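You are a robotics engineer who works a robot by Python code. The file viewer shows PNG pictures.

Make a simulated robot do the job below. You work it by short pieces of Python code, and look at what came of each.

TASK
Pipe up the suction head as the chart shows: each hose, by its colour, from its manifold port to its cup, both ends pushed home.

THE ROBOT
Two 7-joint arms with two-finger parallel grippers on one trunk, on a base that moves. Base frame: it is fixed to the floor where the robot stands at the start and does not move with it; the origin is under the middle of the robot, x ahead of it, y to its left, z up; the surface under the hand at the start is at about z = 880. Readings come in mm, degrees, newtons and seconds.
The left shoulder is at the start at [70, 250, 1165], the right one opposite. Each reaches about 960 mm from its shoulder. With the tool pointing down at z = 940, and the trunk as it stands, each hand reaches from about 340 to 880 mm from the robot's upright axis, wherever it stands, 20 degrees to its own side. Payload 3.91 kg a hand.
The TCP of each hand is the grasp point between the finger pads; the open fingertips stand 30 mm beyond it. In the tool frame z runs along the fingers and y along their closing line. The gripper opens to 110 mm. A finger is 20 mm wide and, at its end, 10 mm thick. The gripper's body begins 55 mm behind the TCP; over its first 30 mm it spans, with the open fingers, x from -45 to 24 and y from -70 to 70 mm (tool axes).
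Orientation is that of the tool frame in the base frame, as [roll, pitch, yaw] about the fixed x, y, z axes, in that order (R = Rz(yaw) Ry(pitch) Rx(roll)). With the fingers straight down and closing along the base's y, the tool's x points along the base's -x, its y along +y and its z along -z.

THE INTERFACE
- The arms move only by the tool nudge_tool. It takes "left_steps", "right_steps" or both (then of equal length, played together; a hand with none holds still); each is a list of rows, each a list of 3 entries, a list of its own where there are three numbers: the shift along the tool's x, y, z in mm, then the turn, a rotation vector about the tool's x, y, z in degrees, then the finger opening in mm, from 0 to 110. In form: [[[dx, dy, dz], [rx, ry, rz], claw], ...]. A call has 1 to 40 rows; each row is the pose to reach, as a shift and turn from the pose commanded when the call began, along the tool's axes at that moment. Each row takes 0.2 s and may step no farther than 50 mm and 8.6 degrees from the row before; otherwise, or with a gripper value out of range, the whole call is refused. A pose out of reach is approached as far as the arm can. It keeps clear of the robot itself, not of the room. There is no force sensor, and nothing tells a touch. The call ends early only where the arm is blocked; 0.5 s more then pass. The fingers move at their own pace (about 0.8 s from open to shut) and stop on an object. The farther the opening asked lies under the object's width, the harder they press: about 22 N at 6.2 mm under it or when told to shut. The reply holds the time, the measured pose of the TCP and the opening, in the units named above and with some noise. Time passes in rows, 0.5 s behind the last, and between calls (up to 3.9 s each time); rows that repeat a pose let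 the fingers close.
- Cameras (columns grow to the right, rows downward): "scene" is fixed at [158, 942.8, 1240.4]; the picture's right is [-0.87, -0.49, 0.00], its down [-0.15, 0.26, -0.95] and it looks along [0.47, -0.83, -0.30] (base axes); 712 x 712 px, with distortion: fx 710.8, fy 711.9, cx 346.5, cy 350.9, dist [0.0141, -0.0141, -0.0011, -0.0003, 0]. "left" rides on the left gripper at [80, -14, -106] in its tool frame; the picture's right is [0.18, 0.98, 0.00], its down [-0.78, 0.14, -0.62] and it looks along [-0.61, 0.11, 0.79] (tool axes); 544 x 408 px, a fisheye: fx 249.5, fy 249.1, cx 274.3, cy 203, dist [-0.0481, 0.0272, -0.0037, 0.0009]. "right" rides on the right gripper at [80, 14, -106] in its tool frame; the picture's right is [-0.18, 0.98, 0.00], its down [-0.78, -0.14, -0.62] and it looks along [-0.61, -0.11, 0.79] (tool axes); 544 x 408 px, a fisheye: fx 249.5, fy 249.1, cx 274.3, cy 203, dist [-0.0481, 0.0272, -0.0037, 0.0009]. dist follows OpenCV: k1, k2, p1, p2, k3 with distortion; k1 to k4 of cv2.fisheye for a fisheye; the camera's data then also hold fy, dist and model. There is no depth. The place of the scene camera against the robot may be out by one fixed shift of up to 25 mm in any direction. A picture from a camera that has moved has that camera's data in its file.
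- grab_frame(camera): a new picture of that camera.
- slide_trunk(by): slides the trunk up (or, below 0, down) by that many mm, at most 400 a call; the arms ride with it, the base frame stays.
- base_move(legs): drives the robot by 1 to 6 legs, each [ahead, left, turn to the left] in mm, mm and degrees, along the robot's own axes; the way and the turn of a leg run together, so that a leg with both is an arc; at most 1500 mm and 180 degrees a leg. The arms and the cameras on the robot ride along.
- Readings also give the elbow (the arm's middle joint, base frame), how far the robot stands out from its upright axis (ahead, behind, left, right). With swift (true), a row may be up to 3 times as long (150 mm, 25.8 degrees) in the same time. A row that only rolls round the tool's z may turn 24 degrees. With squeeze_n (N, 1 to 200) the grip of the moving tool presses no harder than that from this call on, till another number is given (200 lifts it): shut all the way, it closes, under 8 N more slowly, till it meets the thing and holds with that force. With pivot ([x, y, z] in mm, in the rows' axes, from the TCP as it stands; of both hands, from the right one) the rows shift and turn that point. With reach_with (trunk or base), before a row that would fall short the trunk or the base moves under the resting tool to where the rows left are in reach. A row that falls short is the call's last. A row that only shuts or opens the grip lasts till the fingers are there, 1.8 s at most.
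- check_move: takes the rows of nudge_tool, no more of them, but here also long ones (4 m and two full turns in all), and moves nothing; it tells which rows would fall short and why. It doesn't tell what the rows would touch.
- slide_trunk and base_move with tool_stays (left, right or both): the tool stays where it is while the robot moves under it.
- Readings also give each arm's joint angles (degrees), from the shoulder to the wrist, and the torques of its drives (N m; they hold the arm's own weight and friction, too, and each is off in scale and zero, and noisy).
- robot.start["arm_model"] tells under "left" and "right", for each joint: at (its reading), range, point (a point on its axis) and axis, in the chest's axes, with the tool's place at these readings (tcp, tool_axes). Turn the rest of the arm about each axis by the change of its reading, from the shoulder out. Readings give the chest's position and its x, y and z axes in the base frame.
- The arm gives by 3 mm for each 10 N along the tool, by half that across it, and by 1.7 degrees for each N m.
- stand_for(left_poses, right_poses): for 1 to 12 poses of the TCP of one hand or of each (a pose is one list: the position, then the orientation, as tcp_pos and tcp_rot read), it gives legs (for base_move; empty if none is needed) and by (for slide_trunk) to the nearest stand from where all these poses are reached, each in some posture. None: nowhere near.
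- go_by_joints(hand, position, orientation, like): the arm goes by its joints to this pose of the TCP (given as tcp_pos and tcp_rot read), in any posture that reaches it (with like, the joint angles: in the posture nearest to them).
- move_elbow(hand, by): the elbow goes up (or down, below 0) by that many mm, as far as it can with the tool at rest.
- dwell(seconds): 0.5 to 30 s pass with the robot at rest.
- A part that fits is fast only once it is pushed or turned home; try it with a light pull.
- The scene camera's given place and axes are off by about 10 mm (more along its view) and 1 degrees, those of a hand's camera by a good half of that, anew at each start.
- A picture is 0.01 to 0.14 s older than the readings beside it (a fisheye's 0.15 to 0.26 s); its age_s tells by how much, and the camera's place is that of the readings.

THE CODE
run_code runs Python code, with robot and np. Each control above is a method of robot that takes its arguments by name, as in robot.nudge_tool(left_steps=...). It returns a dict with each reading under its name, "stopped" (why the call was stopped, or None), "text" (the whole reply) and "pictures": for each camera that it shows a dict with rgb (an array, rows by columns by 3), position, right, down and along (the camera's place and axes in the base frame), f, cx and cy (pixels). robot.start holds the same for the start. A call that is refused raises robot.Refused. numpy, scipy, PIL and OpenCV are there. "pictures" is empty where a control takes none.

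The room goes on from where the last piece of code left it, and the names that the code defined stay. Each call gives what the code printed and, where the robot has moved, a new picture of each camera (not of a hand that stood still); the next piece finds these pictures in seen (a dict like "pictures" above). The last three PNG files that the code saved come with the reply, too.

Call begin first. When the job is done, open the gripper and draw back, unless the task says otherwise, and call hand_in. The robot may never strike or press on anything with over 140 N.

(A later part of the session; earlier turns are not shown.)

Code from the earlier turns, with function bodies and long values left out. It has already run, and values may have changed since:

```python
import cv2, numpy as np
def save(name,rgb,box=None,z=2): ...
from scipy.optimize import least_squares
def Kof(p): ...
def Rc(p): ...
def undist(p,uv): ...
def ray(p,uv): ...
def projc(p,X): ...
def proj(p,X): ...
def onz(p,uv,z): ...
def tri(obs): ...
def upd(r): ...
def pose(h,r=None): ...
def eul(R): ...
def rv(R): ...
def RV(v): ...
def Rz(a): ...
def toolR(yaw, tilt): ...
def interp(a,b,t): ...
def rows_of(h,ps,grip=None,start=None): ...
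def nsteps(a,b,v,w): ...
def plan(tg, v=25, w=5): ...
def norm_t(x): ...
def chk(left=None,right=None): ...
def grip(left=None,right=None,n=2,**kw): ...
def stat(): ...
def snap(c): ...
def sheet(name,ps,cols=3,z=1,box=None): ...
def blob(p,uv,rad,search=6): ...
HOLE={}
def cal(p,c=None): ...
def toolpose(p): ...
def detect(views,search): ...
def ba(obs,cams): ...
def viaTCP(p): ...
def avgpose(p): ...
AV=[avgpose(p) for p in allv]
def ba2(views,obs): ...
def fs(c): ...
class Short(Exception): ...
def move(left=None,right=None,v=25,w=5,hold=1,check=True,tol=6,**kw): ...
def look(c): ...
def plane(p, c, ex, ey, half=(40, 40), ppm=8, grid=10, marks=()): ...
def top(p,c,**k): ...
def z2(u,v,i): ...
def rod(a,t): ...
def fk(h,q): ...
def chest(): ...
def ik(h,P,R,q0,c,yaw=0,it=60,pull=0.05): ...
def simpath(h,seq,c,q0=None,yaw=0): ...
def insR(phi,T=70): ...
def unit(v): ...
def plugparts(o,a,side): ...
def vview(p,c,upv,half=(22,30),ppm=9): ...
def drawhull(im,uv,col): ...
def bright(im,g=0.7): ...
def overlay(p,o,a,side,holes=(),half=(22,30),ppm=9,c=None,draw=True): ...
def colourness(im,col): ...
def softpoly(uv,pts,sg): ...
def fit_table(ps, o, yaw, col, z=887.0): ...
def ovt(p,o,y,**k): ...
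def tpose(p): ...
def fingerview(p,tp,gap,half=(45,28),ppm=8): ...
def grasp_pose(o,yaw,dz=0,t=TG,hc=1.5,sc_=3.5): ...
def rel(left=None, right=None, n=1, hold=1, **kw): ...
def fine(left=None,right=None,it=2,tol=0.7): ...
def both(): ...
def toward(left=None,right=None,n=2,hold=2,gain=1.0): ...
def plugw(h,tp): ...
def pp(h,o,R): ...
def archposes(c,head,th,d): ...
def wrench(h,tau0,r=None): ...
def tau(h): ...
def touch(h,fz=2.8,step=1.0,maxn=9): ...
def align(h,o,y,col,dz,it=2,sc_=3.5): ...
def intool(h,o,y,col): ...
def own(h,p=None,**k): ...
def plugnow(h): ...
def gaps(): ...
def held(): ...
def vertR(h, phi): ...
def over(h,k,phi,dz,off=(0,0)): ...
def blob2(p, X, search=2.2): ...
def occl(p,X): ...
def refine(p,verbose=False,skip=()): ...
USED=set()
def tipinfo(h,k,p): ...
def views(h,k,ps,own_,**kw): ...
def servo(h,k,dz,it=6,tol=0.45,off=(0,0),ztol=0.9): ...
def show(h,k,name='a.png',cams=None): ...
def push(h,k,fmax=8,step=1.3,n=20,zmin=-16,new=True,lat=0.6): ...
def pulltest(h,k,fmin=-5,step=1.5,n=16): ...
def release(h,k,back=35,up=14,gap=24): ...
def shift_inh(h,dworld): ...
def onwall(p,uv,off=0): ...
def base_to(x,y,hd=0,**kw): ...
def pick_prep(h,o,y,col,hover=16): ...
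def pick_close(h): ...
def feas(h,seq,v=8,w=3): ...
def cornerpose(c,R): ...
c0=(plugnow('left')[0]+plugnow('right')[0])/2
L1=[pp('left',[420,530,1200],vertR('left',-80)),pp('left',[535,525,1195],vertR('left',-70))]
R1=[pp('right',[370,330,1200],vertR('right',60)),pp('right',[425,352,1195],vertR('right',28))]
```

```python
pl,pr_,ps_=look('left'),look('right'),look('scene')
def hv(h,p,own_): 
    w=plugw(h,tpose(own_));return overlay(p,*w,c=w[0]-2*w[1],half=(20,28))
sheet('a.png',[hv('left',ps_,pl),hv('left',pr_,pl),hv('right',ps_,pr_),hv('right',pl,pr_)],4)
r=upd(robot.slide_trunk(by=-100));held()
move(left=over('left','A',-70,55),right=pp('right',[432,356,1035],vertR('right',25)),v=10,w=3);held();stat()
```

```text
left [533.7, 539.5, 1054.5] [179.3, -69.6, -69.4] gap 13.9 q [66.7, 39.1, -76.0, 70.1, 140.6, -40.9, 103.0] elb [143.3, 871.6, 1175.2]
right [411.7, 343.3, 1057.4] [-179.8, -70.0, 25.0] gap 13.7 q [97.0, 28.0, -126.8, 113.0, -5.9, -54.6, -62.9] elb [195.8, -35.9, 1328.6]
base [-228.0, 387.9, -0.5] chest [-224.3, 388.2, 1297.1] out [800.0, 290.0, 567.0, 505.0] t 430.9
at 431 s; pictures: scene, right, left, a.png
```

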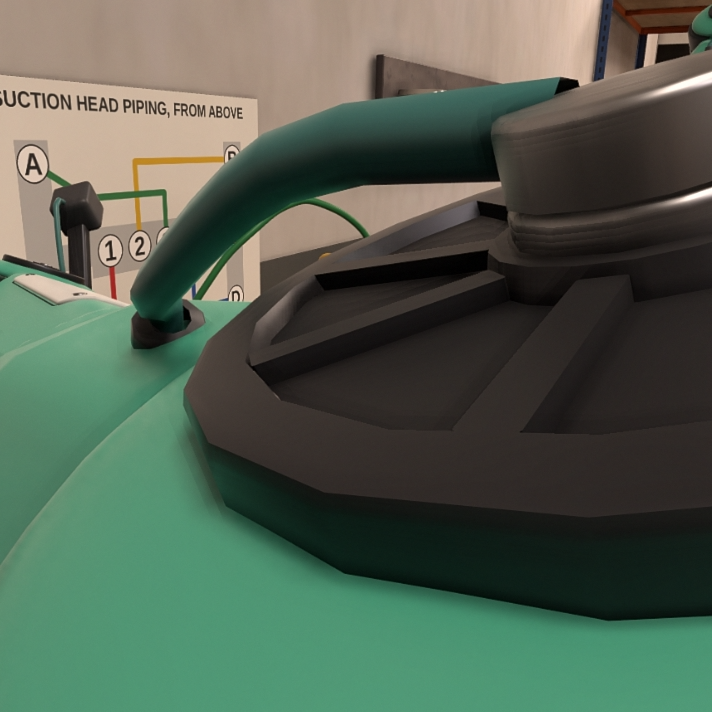

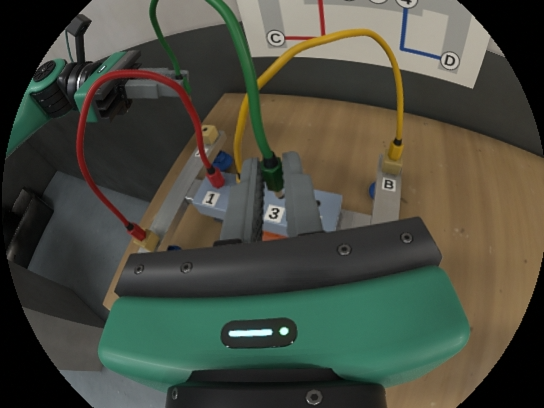

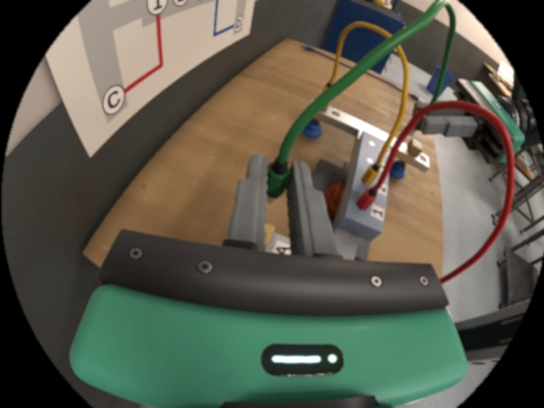

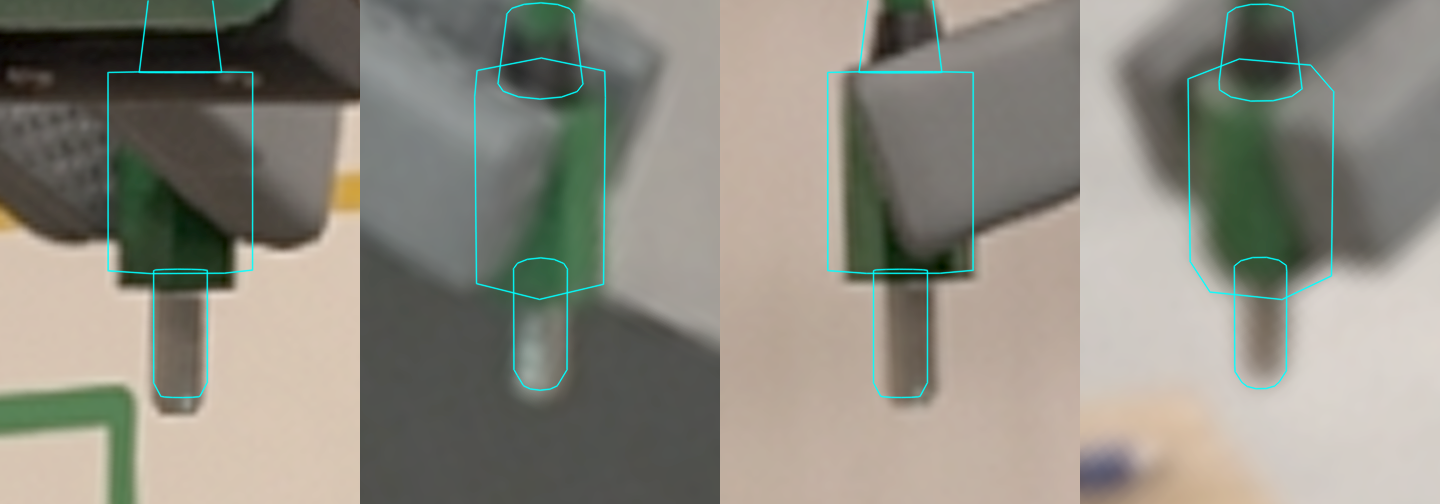

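```python
move(left=[over('left','A',-70,30),over('left','A',-70,16)],right=[pp('right',[440,360,998],vertR('right',22)),over('right','3',20,9)],v=7,w=3);held()
servo('right','3',3.0);P=show('right','3')
```

```text
left err [ 1.07 -1.52 -3.28] [-0.01  0.25 -0.06]
  servo right [-0.73  0.34  8.68] tilt [ 0.06 -0.11] 34A
  servo right [0.59 0.23 2.45] tilt [-0.   -0.07] 4A
  servo right [-0.82  0.25  3.55] tilt [ 0.03 -0.1 ] 4A
  servo right [ 0.17 -0.53  2.39] tilt [-0.01 -0.09] 4A
  servo right [-0.1   0.23  3.32] tilt [ 0.  -0.1] 4A
  no holes left
  no holes scene
(array([-0.1 ,  0.23,  3.33]), array([-0., -0., -1.])) (13.9, 13.7)
at 436 s; pictures: scene, right, left, a.png
```

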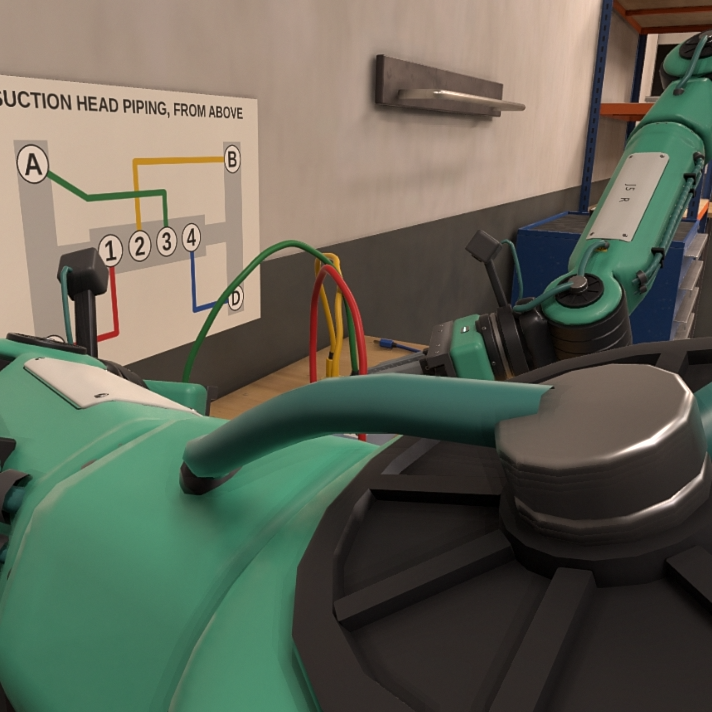

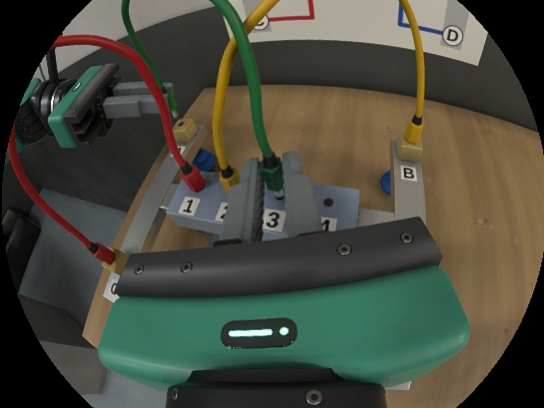

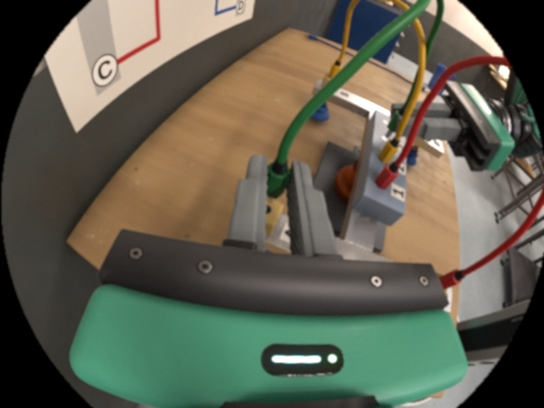

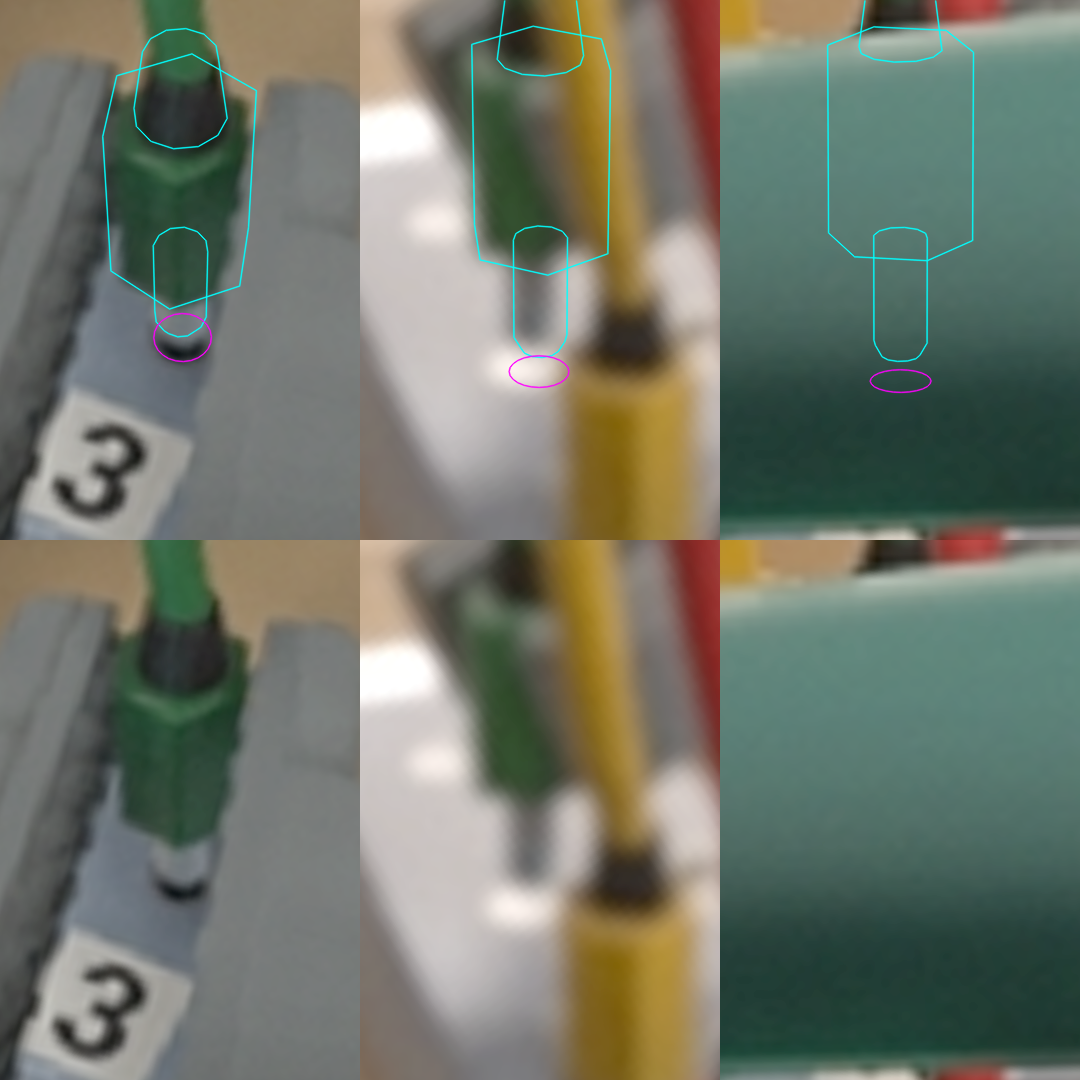

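```python
shift_inh('right',-0.95*Rz(20)[:,0])
servo('right','3',2.2,it=3)
e,F=push('right','3',fmax=7,n=15)
if e[2]<-5: e,F=push('right','3',fmax=19,n=16,new=False)
P=show('right','3')
```

```text
servo right [-0.99 -0.08  3.32] tilt [ 0.  -0.1] 4A
  servo right [ 1.24 -0.62  1.54] tilt [ 0.   -0.08] 4A
  servo right [-0.08  0.04  1.81] tilt [-0.   -0.09] 4A
  push  0 [-0.06  0.05  1.64] F [ 1.2  0.8 -1. ] tilt [-0.  -0.1] 13.7
  push  1 [0.33 0.16 0.29] F [ 2.4  2.2 -1.9] tilt [-0. -0.] 13.7
  push  2 [-0.21 -0.22 -0.5 ] F [ 0.6  0.5 -0.6] tilt [-0.1 -0.1] 13.7
  push  3 [ 0.09 -0.08 -1.86] F [ 5.4  4.1 -2.2] tilt [-0.1  0. ] 13.7
  push  4 [-0.13  0.08 -2.61] F [3.7 2.5 0.6] tilt [-0.1  0. ] 13.7
  push  5 [-0.06  0.1  -3.34] F [0.8 1.  2.5] tilt [-0.1  0.1] 13.7
  push  6 [-0.03  0.09 -4.02] F [1.6 1.4 4.3] tilt [-0.1  0.2] 13.7
  push  7 [-0.05  0.11 -4.95] F [3.9 2.3 1.9] tilt [-0.2  0.2] 13.7
  push  8 [-0.23  0.05 -6.58] F [3.1 2.1 3.3] tilt [-0.1  0.2] 13.7
  push  9 [-0.13  0.07 -7.48] F [2.  1.8 5.9] tilt [-0.2  0.3] 13.7
  push 10 [-0.    0.11 -8.01] F [ 0.  -0.   8.3] tilt [-0.2  0.6] 13.7
  push  0 [-0.15  0.06 -8.38] F [ 0.6  0.2 10.5] tilt [-0.2  0.6] 13.7
  push  1 [-0.35  0.05 -8.61] F [ 1.2  0.6 10.4] tilt [-0.2  0.6] 13.7
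  push  2 [-0.14  0.09 -9.46] F [ 0.9  0.6 13.2] tilt [-0.3  0.8] 13.7
  push  3 [  1.28   0.23 -12.53] F [ 3.3  2.3 10. ] tilt [-0.3  0.7] 13.7
  push  4 [ -0.12   0.02 -12.66] F [ 0.7  0.7 10.3] tilt [-0.2  0.7] 13.7
  push  5 [ -0.31   0.03 -13.28] F [ 0.3  0.8 10.7] tilt [-0.2  0.7] 13.7
  push  6 [ -0.15   0.06 -13.65] F [ 0.2  0.5 15.3] tilt [-0.2  0.8] 13.7
  push  7 [ -0.04   0.09 -13.79] F [ 0.8  1.3 16.8] tilt [-0.3  0.9] 13.7
  push  8 [  0.03   0.11 -13.83] F [-0.3  0.6 19.5] tilt [-0.3  1.1] 13.7
  no holes left
  no holes scene
(array([  0.03,   0.11, -13.84]), array([ 0.02,  0.01, -1.  ])) (13.9, 13.7)
at 448 s; pictures: scene, right, a.png
```

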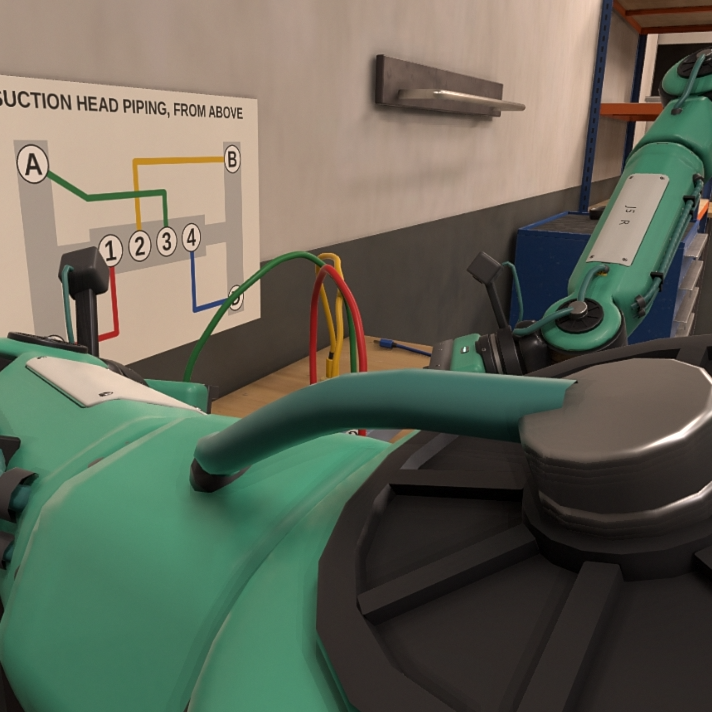

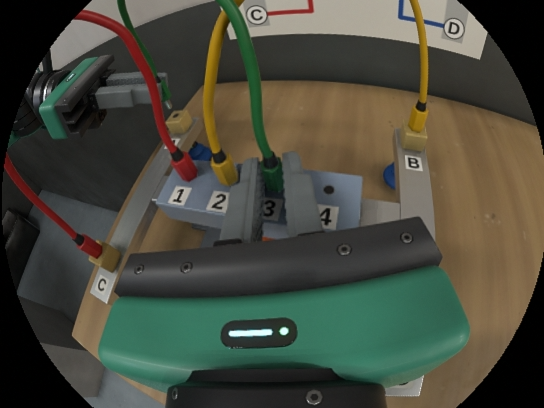

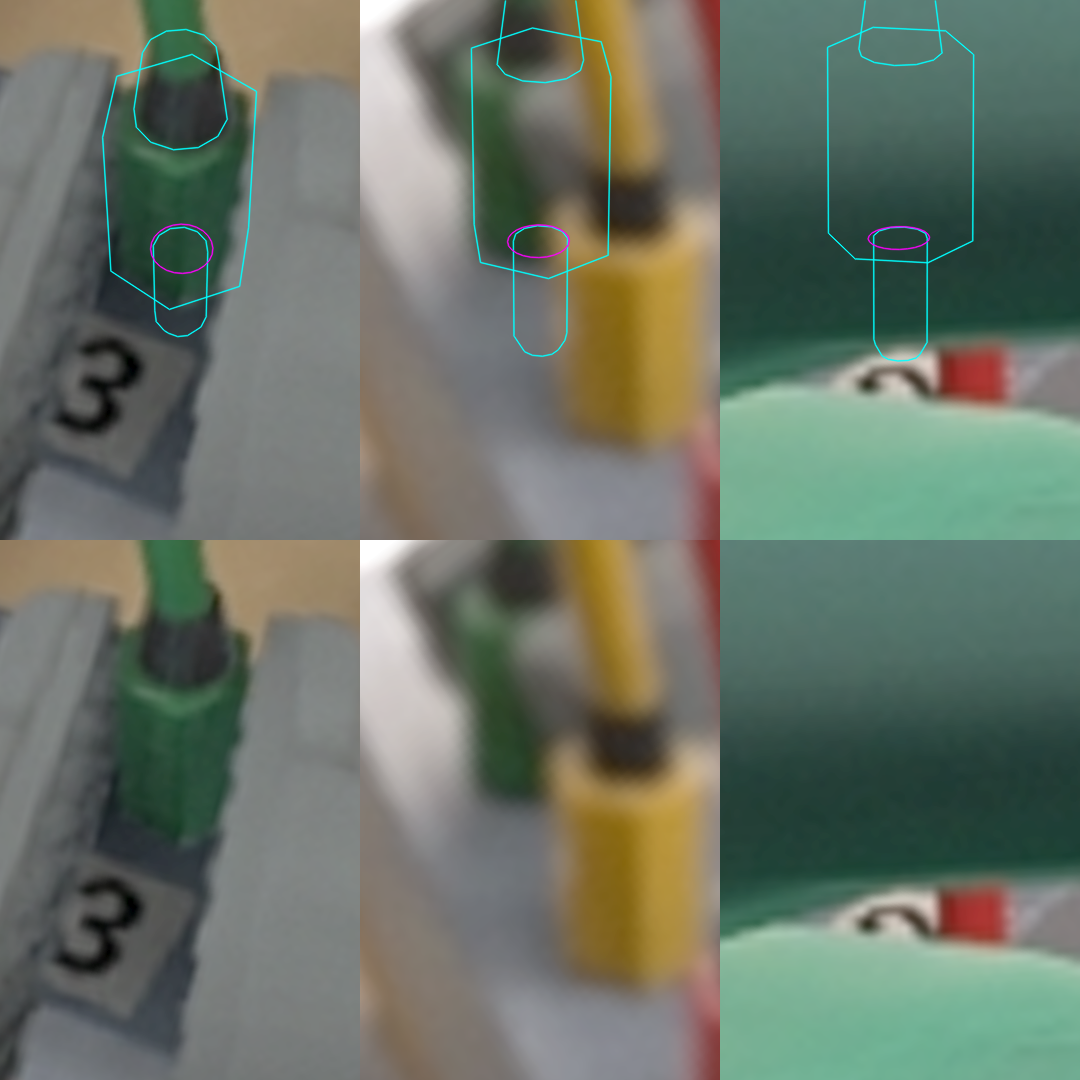

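```python
e,F=pulltest('right','3',fmin=-5,step=1.8)
assert e[2]<-12
release('right','3',back=45,up=14,gap=22)
U_=set(USED);USED.clear()
SV=[refine(cal(p)) for p in AV];USED.update(U_)
ex_,ey_=Rz(1.58)[:,0],Rz(1.58)[:,1]
sheet('a.png',[top(SV[i],[460,388,z],half=(160,140),ppm=2.4,grid=20) for i,z in((8,968),(8,945),(9,945),(1,945))],2)
```

```text
pull  0 [ -0.27   0.09 -13.38] F [ 1.7  1.8 15.1] 13.7
  pull  1 [ -0.37   0.05 -13.31] F [4.2 3.6 9.1] 13.7
  pull  2 [ -0.38   0.04 -13.38] F [2.8 3.4 6.7] 13.7
  pull  3 [ -0.25   0.06 -13.54] F [3.9 3.3 4.1] 13.7
  pull  4 [ -0.33   0.04 -13.43] F [5.2 3.4 0.2] 13.7
  pull  5 [ -0.28   0.08 -13.54] F [ 5.9  3.8 -3.7] 13.7
  pull  6 [ -0.66  -0.05 -13.04] F [ 7.4  5.  -6.1] 13.7
  before release [2.9 1.6 3.3] [ -0.22   0.05 -13.64]
gap 13.9 21.7
at 456 s; pictures: scene, right, a.png
```

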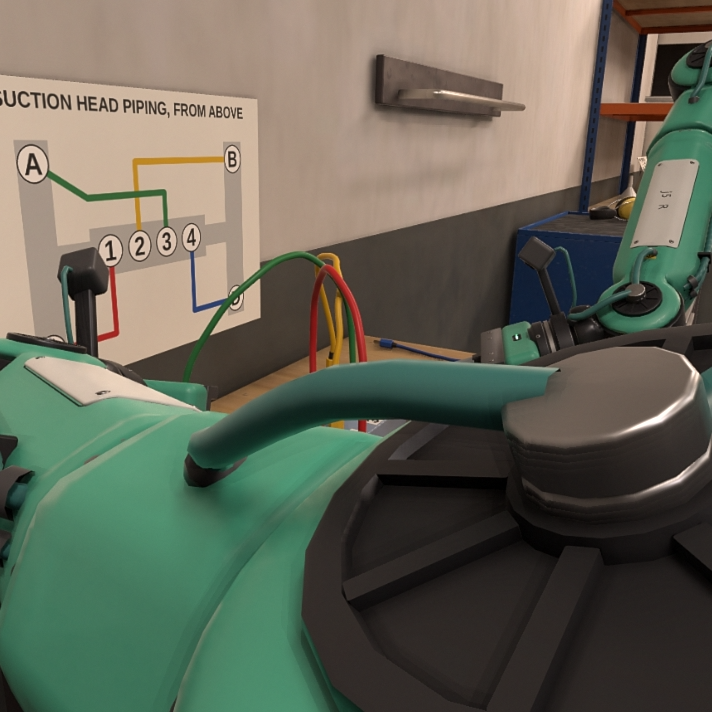

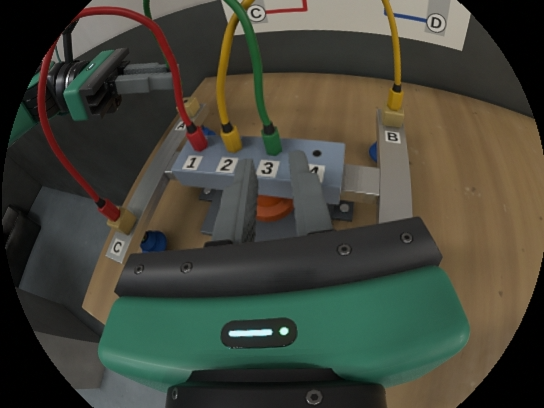

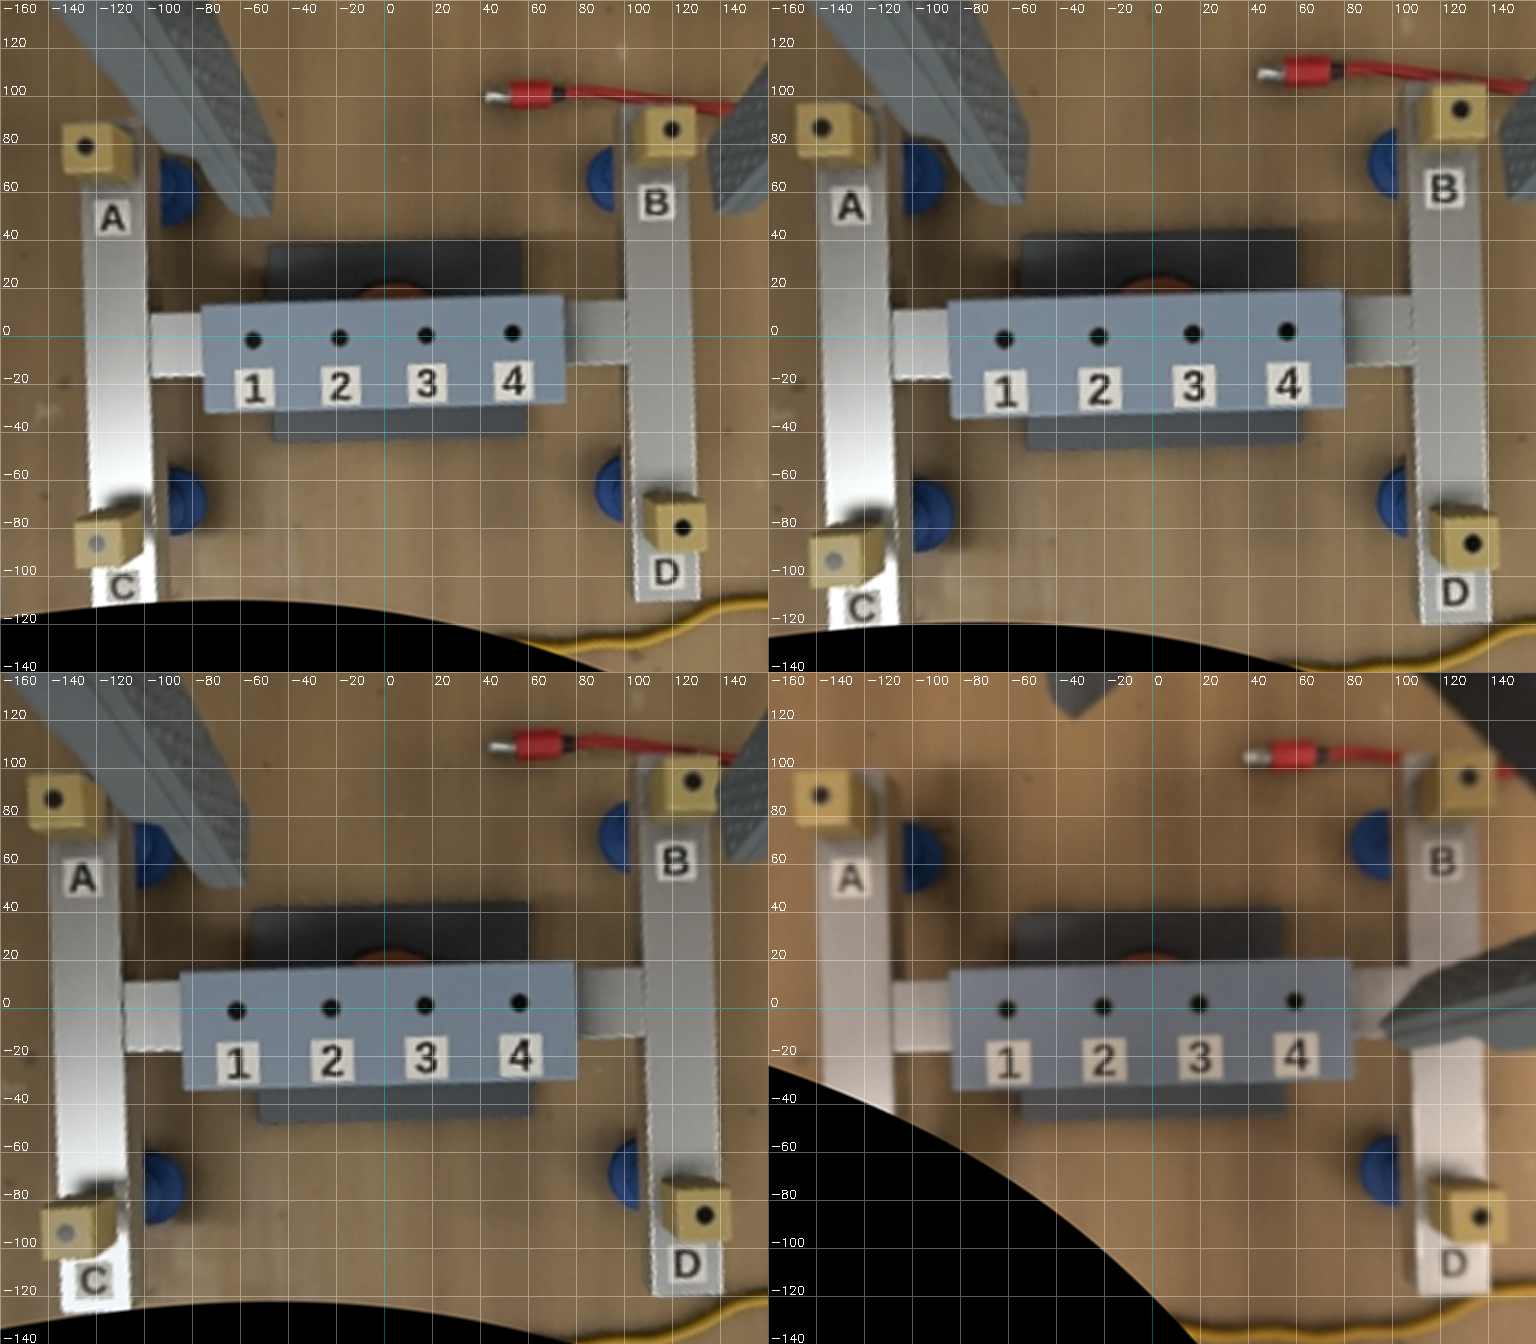

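```python
LAB0={'l1':(-54,-21,968),'l2':(-18,-20,968),'l3':(18,-19.5,968),'l4':(54,-18.5,968),'lA':(-125.5,54,945),'lB':(121.5,61,945),'lC':(-121,-113,945),'lD':(126,-106.5,945)}
ref=SV[8];LAB={};TPL={}
def gpatch(p,X,half): return plane(p,X,[1,0,0],[0,1,0],(half,half),4,grid=0).astype(np.float32).sum(2)/3
def lmatch(p,k,search=4):
    X=LAB[k];uv=proj(p,X)[0];H,W=p['rgb'].shape[:2]
    if not(10<uv[0]<W-10 and 6<uv[1]<H-6) or (X-p['position'])@p['along']<=0 or occl(p,X): return None
    g=gpatch(p,X,6.5+search);best=None
    for T in TPL[k]:
        m=cv2.matchTemplate(g,T,cv2.TM_CCOEFF_NORMED)
        if best is None or m.max()>best.max(): best=m
    m=best;j,i=np.unravel_index(m.argmax(),m.shape)
    if m[j,i]<0.8 or min(i,j)==0 or max(i,j)==m.shape[0]-1: return None
    di=0.5*(m[j,i-1]-m[j,i+1])/(m[j,i-1]-2*m[j,i]+m[j,i+1]);dj=0.5*(m[j-1,i]-m[j+1,i])/(m[j-1,i]-2*m[j,i]+m[j+1,i])
    return proj(p,X+[(i+di)/4-search,-((j+dj)/4-search),0])[0],m[j,i]
for k,(c,r0,z) in LAB0.items():
    LAB[k]=np.array([460+r0,388-c,z],float);uv0=proj(ref,LAB[k])[0]
    for it in range(3):
        T=gpatch(ref,LAB[k],6.5);TPL[k]=[T,cv2.GaussianBlur(T,(0,0),2.5),cv2.GaussianBlur(T,(0,0),4)]
        ob=[(p,m[0]) for p in SV for m in [lmatch(p,k)] if m is not None and m[1]>0.88]
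        X,e=tri(ob);LAB[k]=onz(ref,uv0,X[2])
    print(k,LAB[k],len(ob),np.abs(e).max().round(2))
def refine(p,verbose=False,skip=()):
    ob=[]
    for k,X in HOLE.items():
        if k in skip or k in USED or occl(p,X): continue
        b=blob2(p,X)
        if b is not None: ob.append((k,X,b[0]))
    for k,X in LAB.items():
        b=lmatch(p,k)
        if b is not None: ob.append((k,X,b[0]))
    if not ob: print('  no marks',p['cam']);return p
    t,R=p['position'],Rc(p)
    def mk(c):
        q=dict(p);q['position']=t+c[:3];q['right'],q['down'],q['along']=(RV(c[3:])@R).T;return q
    pr=np.array([.8,.8,.8,.12,.12,.12]) if p['cam']!='scene' else np.array([.3,.3,.3,.03,.03,.03])
    f=lambda c: np.r_[((proj(mk(c),[o[1] for o in ob])-np.array([o[2] for o in ob]))/0.18).ravel(),c/pr]
    o=least_squares(f,np.zeros(6),loss='soft_l1');q=mk(o.x);q['nh']=[o_[0] for o_ in ob]
    if verbose: print('  refine',p['cam'],''.join(q['nh']),o.x,'res %.2f'%(np.abs(f(o.x)[:-6]).max()*.18))
    return q
move(right=([420,335,1030],insR(32)),v=10,w=3)
for c in('left','right'): refine(look(c),True)
servo('left','A',3.2);P=show('left','A')
```

```text
l1 [438.99 442.03 967.91] 12 0.2
l2 [440.   406.01 967.91] 15 0.27
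l3 [440.5  370.   967.94] 15 0.2
l4 [441.5  334.   968.01] 13 0.14
lA [514.72 515.28 941.67] 9 0.22
lB [521.75 265.4  941.92] 12 0.17
lC [345.83 510.58 941.95] 8 0.2
lD [352.42 260.88 942.  ] 7 0.1
  refine left l1 [-0.49  1.1  -0.6   0.09  0.01 -0.05] res 0.04
  refine right Al1lAlB [ 0.08 -0.47  0.19 -0.02  0.03 -0.25] res 0.18
  servo left [-0.28 -1.21 11.92] tilt [ 0.38 -0.07] l1
  servo left [0.18 0.72 5.06] tilt [ 0.36 -0.08] l1
  servo left [-0.15 -0.62  3.74] tilt [ 0.43 -0.11] l1
  servo left [-0.17  0.13  3.57] tilt [ 0.37 -0.09] l1
(array([-0.17,  0.13,  3.57]), array([-0.  , -0.01, -1.  ])) (13.9, 21.7)
at 460 s; pictures: scene, right, left, a.png
```

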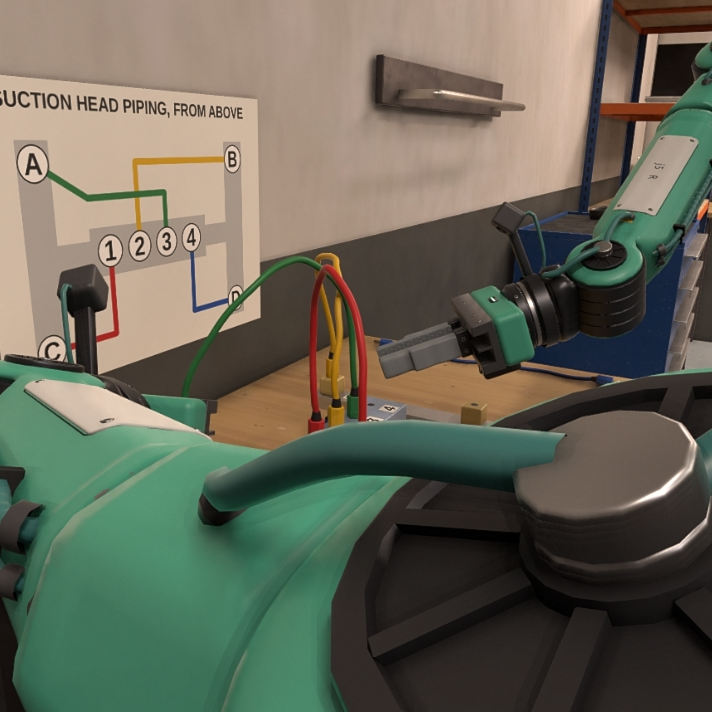

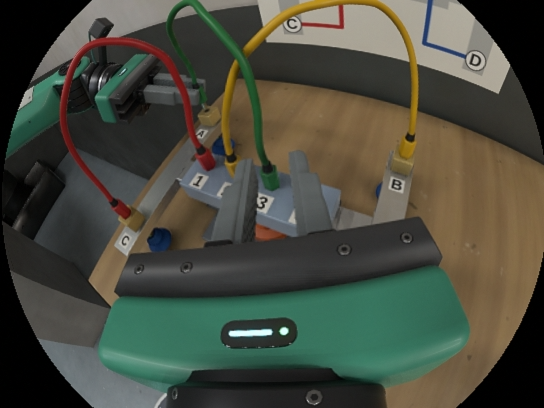

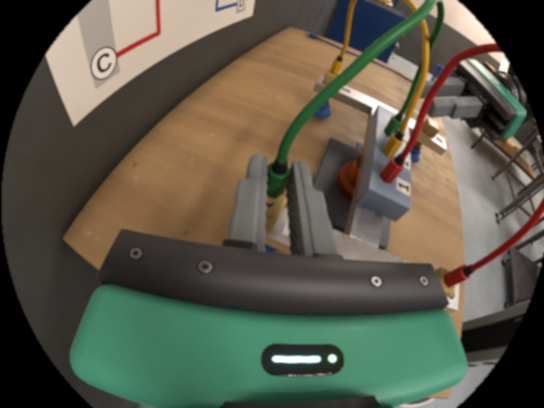

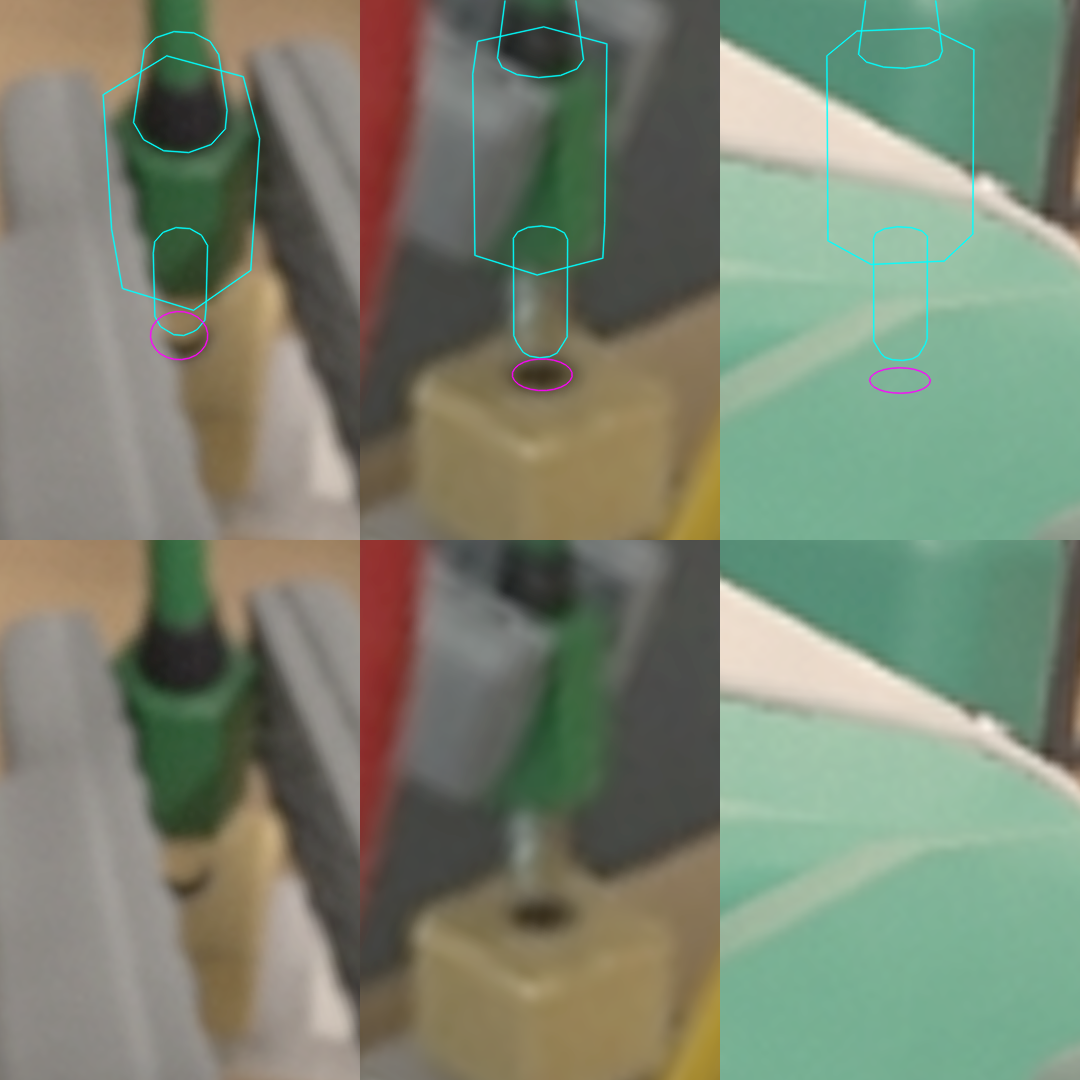

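```python
e,F=push('left','A',fmax=7,n=15,lat=0.4)
if e[2]<-5: e,F=push('left','A',fmax=19,n=16,new=False)
P=show('left','A')
```

```text
push  0 [-0.17 -0.26  2.67] F [-0.3  0.3 -0.3] tilt [ 0.4 -0.1] 13.9
  push  1 [0.09 0.09 2.13] F [ 0.4 -0.7 -0.8] tilt [ 0.4 -0.1] 13.9
  push  2 [-0.51 -0.64  0.65] F [-0.1  0.4 -0.2] tilt [ 0.4 -0.1] 13.9
  push  3 [-0.01  0.28 -1.39] F [-0.3  0.4 -0.1] tilt [ 0.4 -0.1] 13.9
  push  4 [ 0.36 -0.18 -1.71] F [ 0.7 -2.   0.8] tilt [ 0.5 -0.1] 13.9
  push  5 [ 0.31 -0.43 -2.97] F [ 0.6 -1.5  2.5] tilt [ 0.6 -0. ] 13.9
  push  6 [ 0.46  0.18 -2.96] F [ 2.2 -3.   3.5] tilt [ 0.7 -0. ] 13.9
  push  7 [ 0.61  0.4  -3.49] F [ 0.6 -1.3  4.9] tilt [0.7 0. ] 13.9
  push  8 [-0.16 -0.89 -5.61] F [ 2.5 -3.1  2.8] tilt [ 0.7 -0. ] 13.9
  push  9 [ 0.19 -0.29 -6.85] F [ 1.5 -1.4  4.8] tilt [0.7 0.1] 13.9
  push 10 [ 0.19 -0.16 -7.2 ] F [ 2.8 -2.3  6.7] tilt [0.8 0.3] 13.9
  push 11 [ 0.1   0.1  -7.48] F [ 1.2 -1.2  7.3] tilt [0.8 0.3] 13.9
  push  0 [ 0.21 -0.03 -8.11] F [ 2.6 -2.2 10.1] tilt [1.  0.4] 13.9
  push  1 [ 0.33 -0.85 -9.09] F [ 0.8 -3.  10.9] tilt [1.1 0.3] 13.9
  push  2 [ 0.02 -0.55 -9.12] F [ 0.5 -1.4 12.6] tilt [1.1 0.3] 13.9
  push  3 [ 0.15 -0.26 -9.53] F [ 2.2 -2.9 12.6] tilt [1.1 0.3] 13.9
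  push  4 [ -0.1   -0.6  -11.35] F [ 2.3 -3.9  9.7] tilt [1.1 0.2] 13.9
  push  5 [ -0.35  -0.99 -13.26] F [ 2.  -3.  10.4] tilt [1.1 0.3] 13.9
  push  6 [ -0.11  -0.69 -13.8 ] F [ 1.8 -3.1 12.3] tilt [1.1 0.4] 13.9
  push  7 [  0.17  -0.26 -13.54] F [ 1.4 -2.7 14.2] tilt [1.1 0.4] 13.9
  push  8 [ -0.08  -0.07 -13.5 ] F [ 3.3 -2.4 17.6] tilt [1.2 0.5] 13.9
  push  9 [  0.16  -0.23 -13.55] F [ 1.2 -1.9 19.1] tilt [1.3 0.6] 13.9
(array([  0.16,  -0.23, -13.55]), array([ 0.01, -0.02, -1.  ])) (13.9, 21.7)
at 471 s; pictures: scene, left, a.png
```

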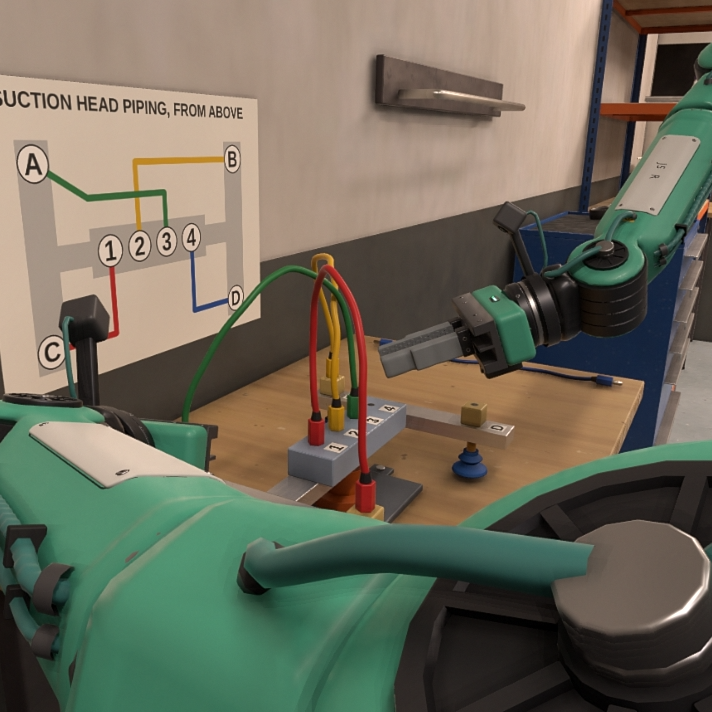

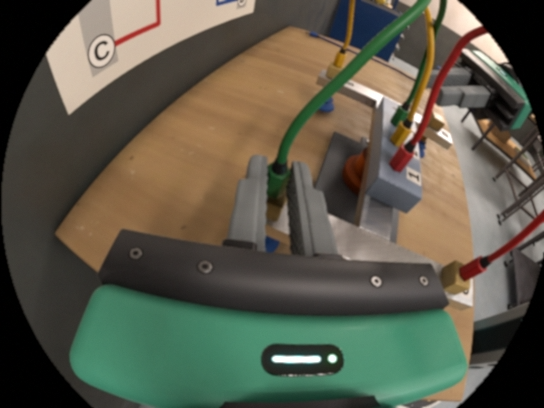

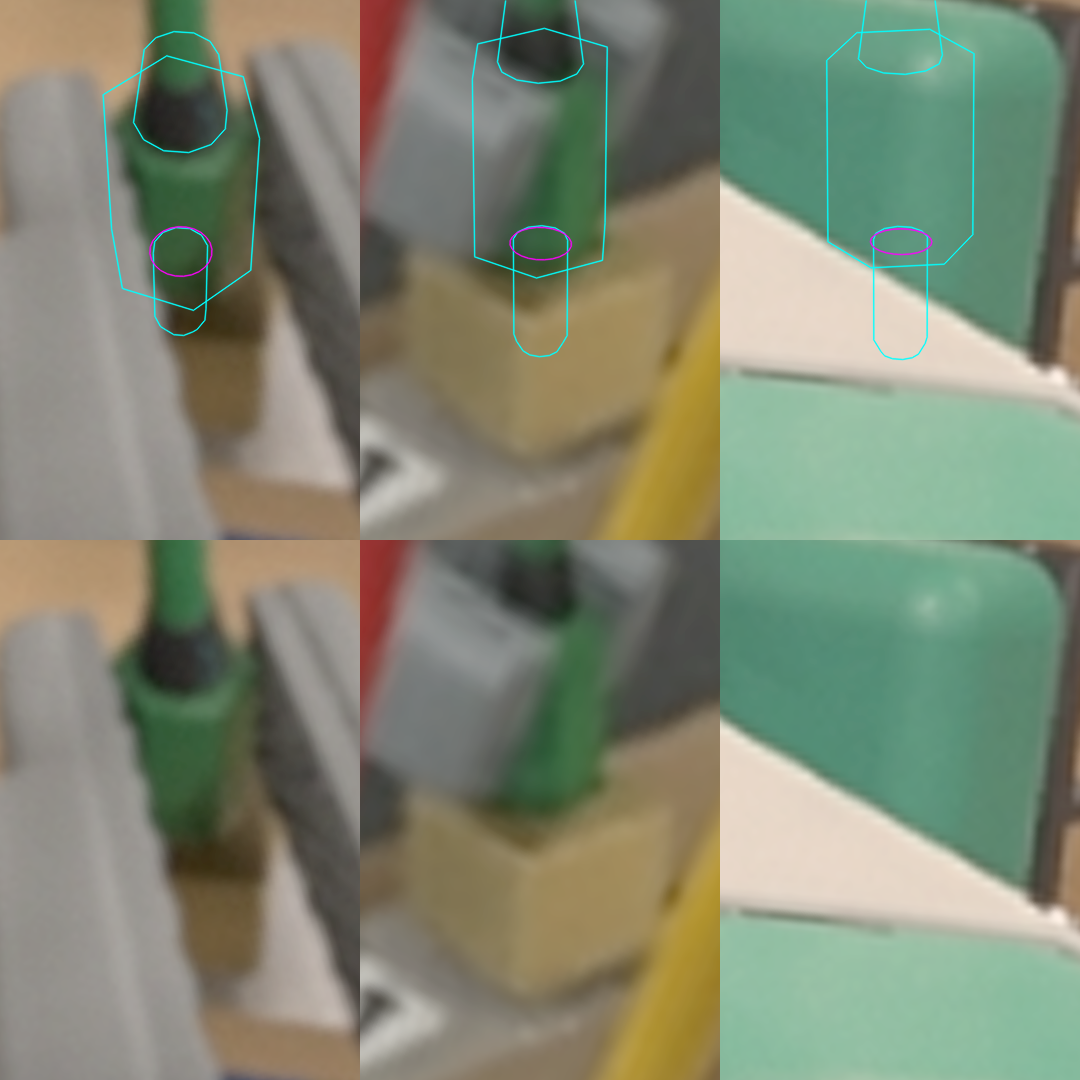

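```python
e,F=pulltest('left','A',fmin=-5,step=1.8)
assert e[2]<-12
release('left','A',back=55,up=25,gap=24)
move(left=[([490,630,1080],insR(-75)),([300,640,1150],insR(-80))],right=[([380,290,1060],insR(50)),([320,250,1100],insR(80))],v=18,w=4);stat()
```

```text
pull  0 [  0.09  -0.17 -13.59] F [ 1.1 -3.2 17.3] 13.9
  pull  1 [  0.03  -0.27 -13.76] F [ 1.1 -3.5 14. ] 13.9
  pull  2 [  0.2   -0.29 -13.51] F [ 1.9 -3.7 10. ] 13.9
  pull  3 [  0.01  -0.38 -13.68] F [ 2.5 -4.   6.4] 13.9
  pull  4 [  0.25  -0.09 -13.35] F [ 2.9 -3.8  4.8] 13.9
  pull  5 [  0.3    0.44 -13.17] F [ 3.5 -4.   1.5] 13.9
  pull  6 [  0.14  -0.22 -13.56] F [ 4.  -4.  -1.9] 13.9
  pull  7 [  0.25   0.29 -13.37] F [ 4.2 -4.2 -5.3] 13.9
  before release [ 3.2 -2.8  3.4] [ -0.01  -0.11 -13.61]
gap 23.5 21.7
left [297.6, 638.8, 1150.5] [-179.6, -70.0, -80.1] gap 23.5 q [57.5, 74.4, -66.1, 112.0, 144.6, -44.9, 105.0] elb [-45.9, 1014.0, 1249.5]
right [319.6, 248.6, 1099.1] [179.8, -70.4, 80.3] gap 21.7 q [69.2, 59.9, -86.0, 110.5, -38.1, 29.6, -74.4] elb [43.0, -198.8, 1231.9]
base [-228.0, 387.9, -0.5] chest [-226.4, 387.3, 1306.4] out [598.0, 290.0, 708.0, 660.0] t 483.5
at 484 s; pictures: scene, right, left
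```

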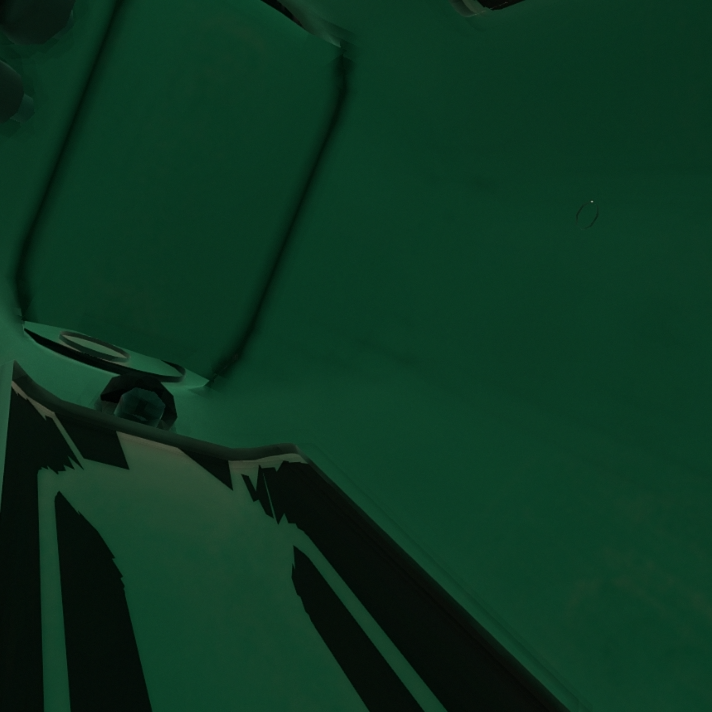

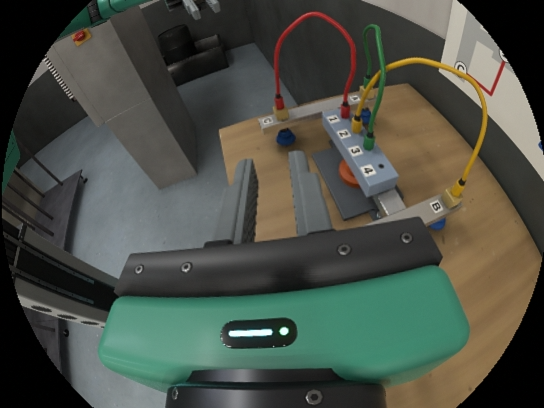

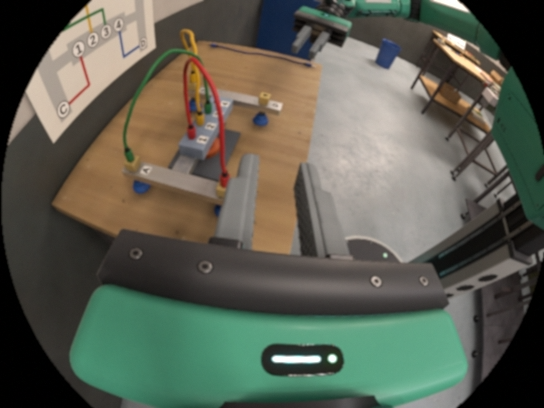

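```python
move(left=[([240,640,1170],toolR(100,-35)),([210,640,1180],toolR(50,10))],right=[([270,200,1110],toolR(-90,-30)),([240,170,1090],toolR(-120,10))],v=22,w=5)
r=upd(robot.base_move(legs=[[0,-520,0]]));r=upd(robot.slide_trunk(by=-40));base_to(-110,-130);stat()
```

```text
base [-103.5, -130.7, -0.3]
left [336.9, 122.8, 1139.4] [-179.9, 10.3, -130.5] gap 23.5 q [90.4, 57.9, -79.1, 132.6, 89.1, -103.8, 123.7] elb [199.8, 446.9, 1271.8]
right [363.5, -348.3, 1051.5] [179.6, 10.2, 60.0] gap 21.7 q [108.8, 44.0, -117.1, 120.4, -83.4, 81.6, 11.6] elb [246.2, -646.8, 1358.7]
base [-103.5, -130.7, -0.3] chest [-100.8, -128.3, 1268.7] out [557.0, 290.0, 651.0, 595.0] t 495.7
at 496 s; pictures: scene, right, left
```

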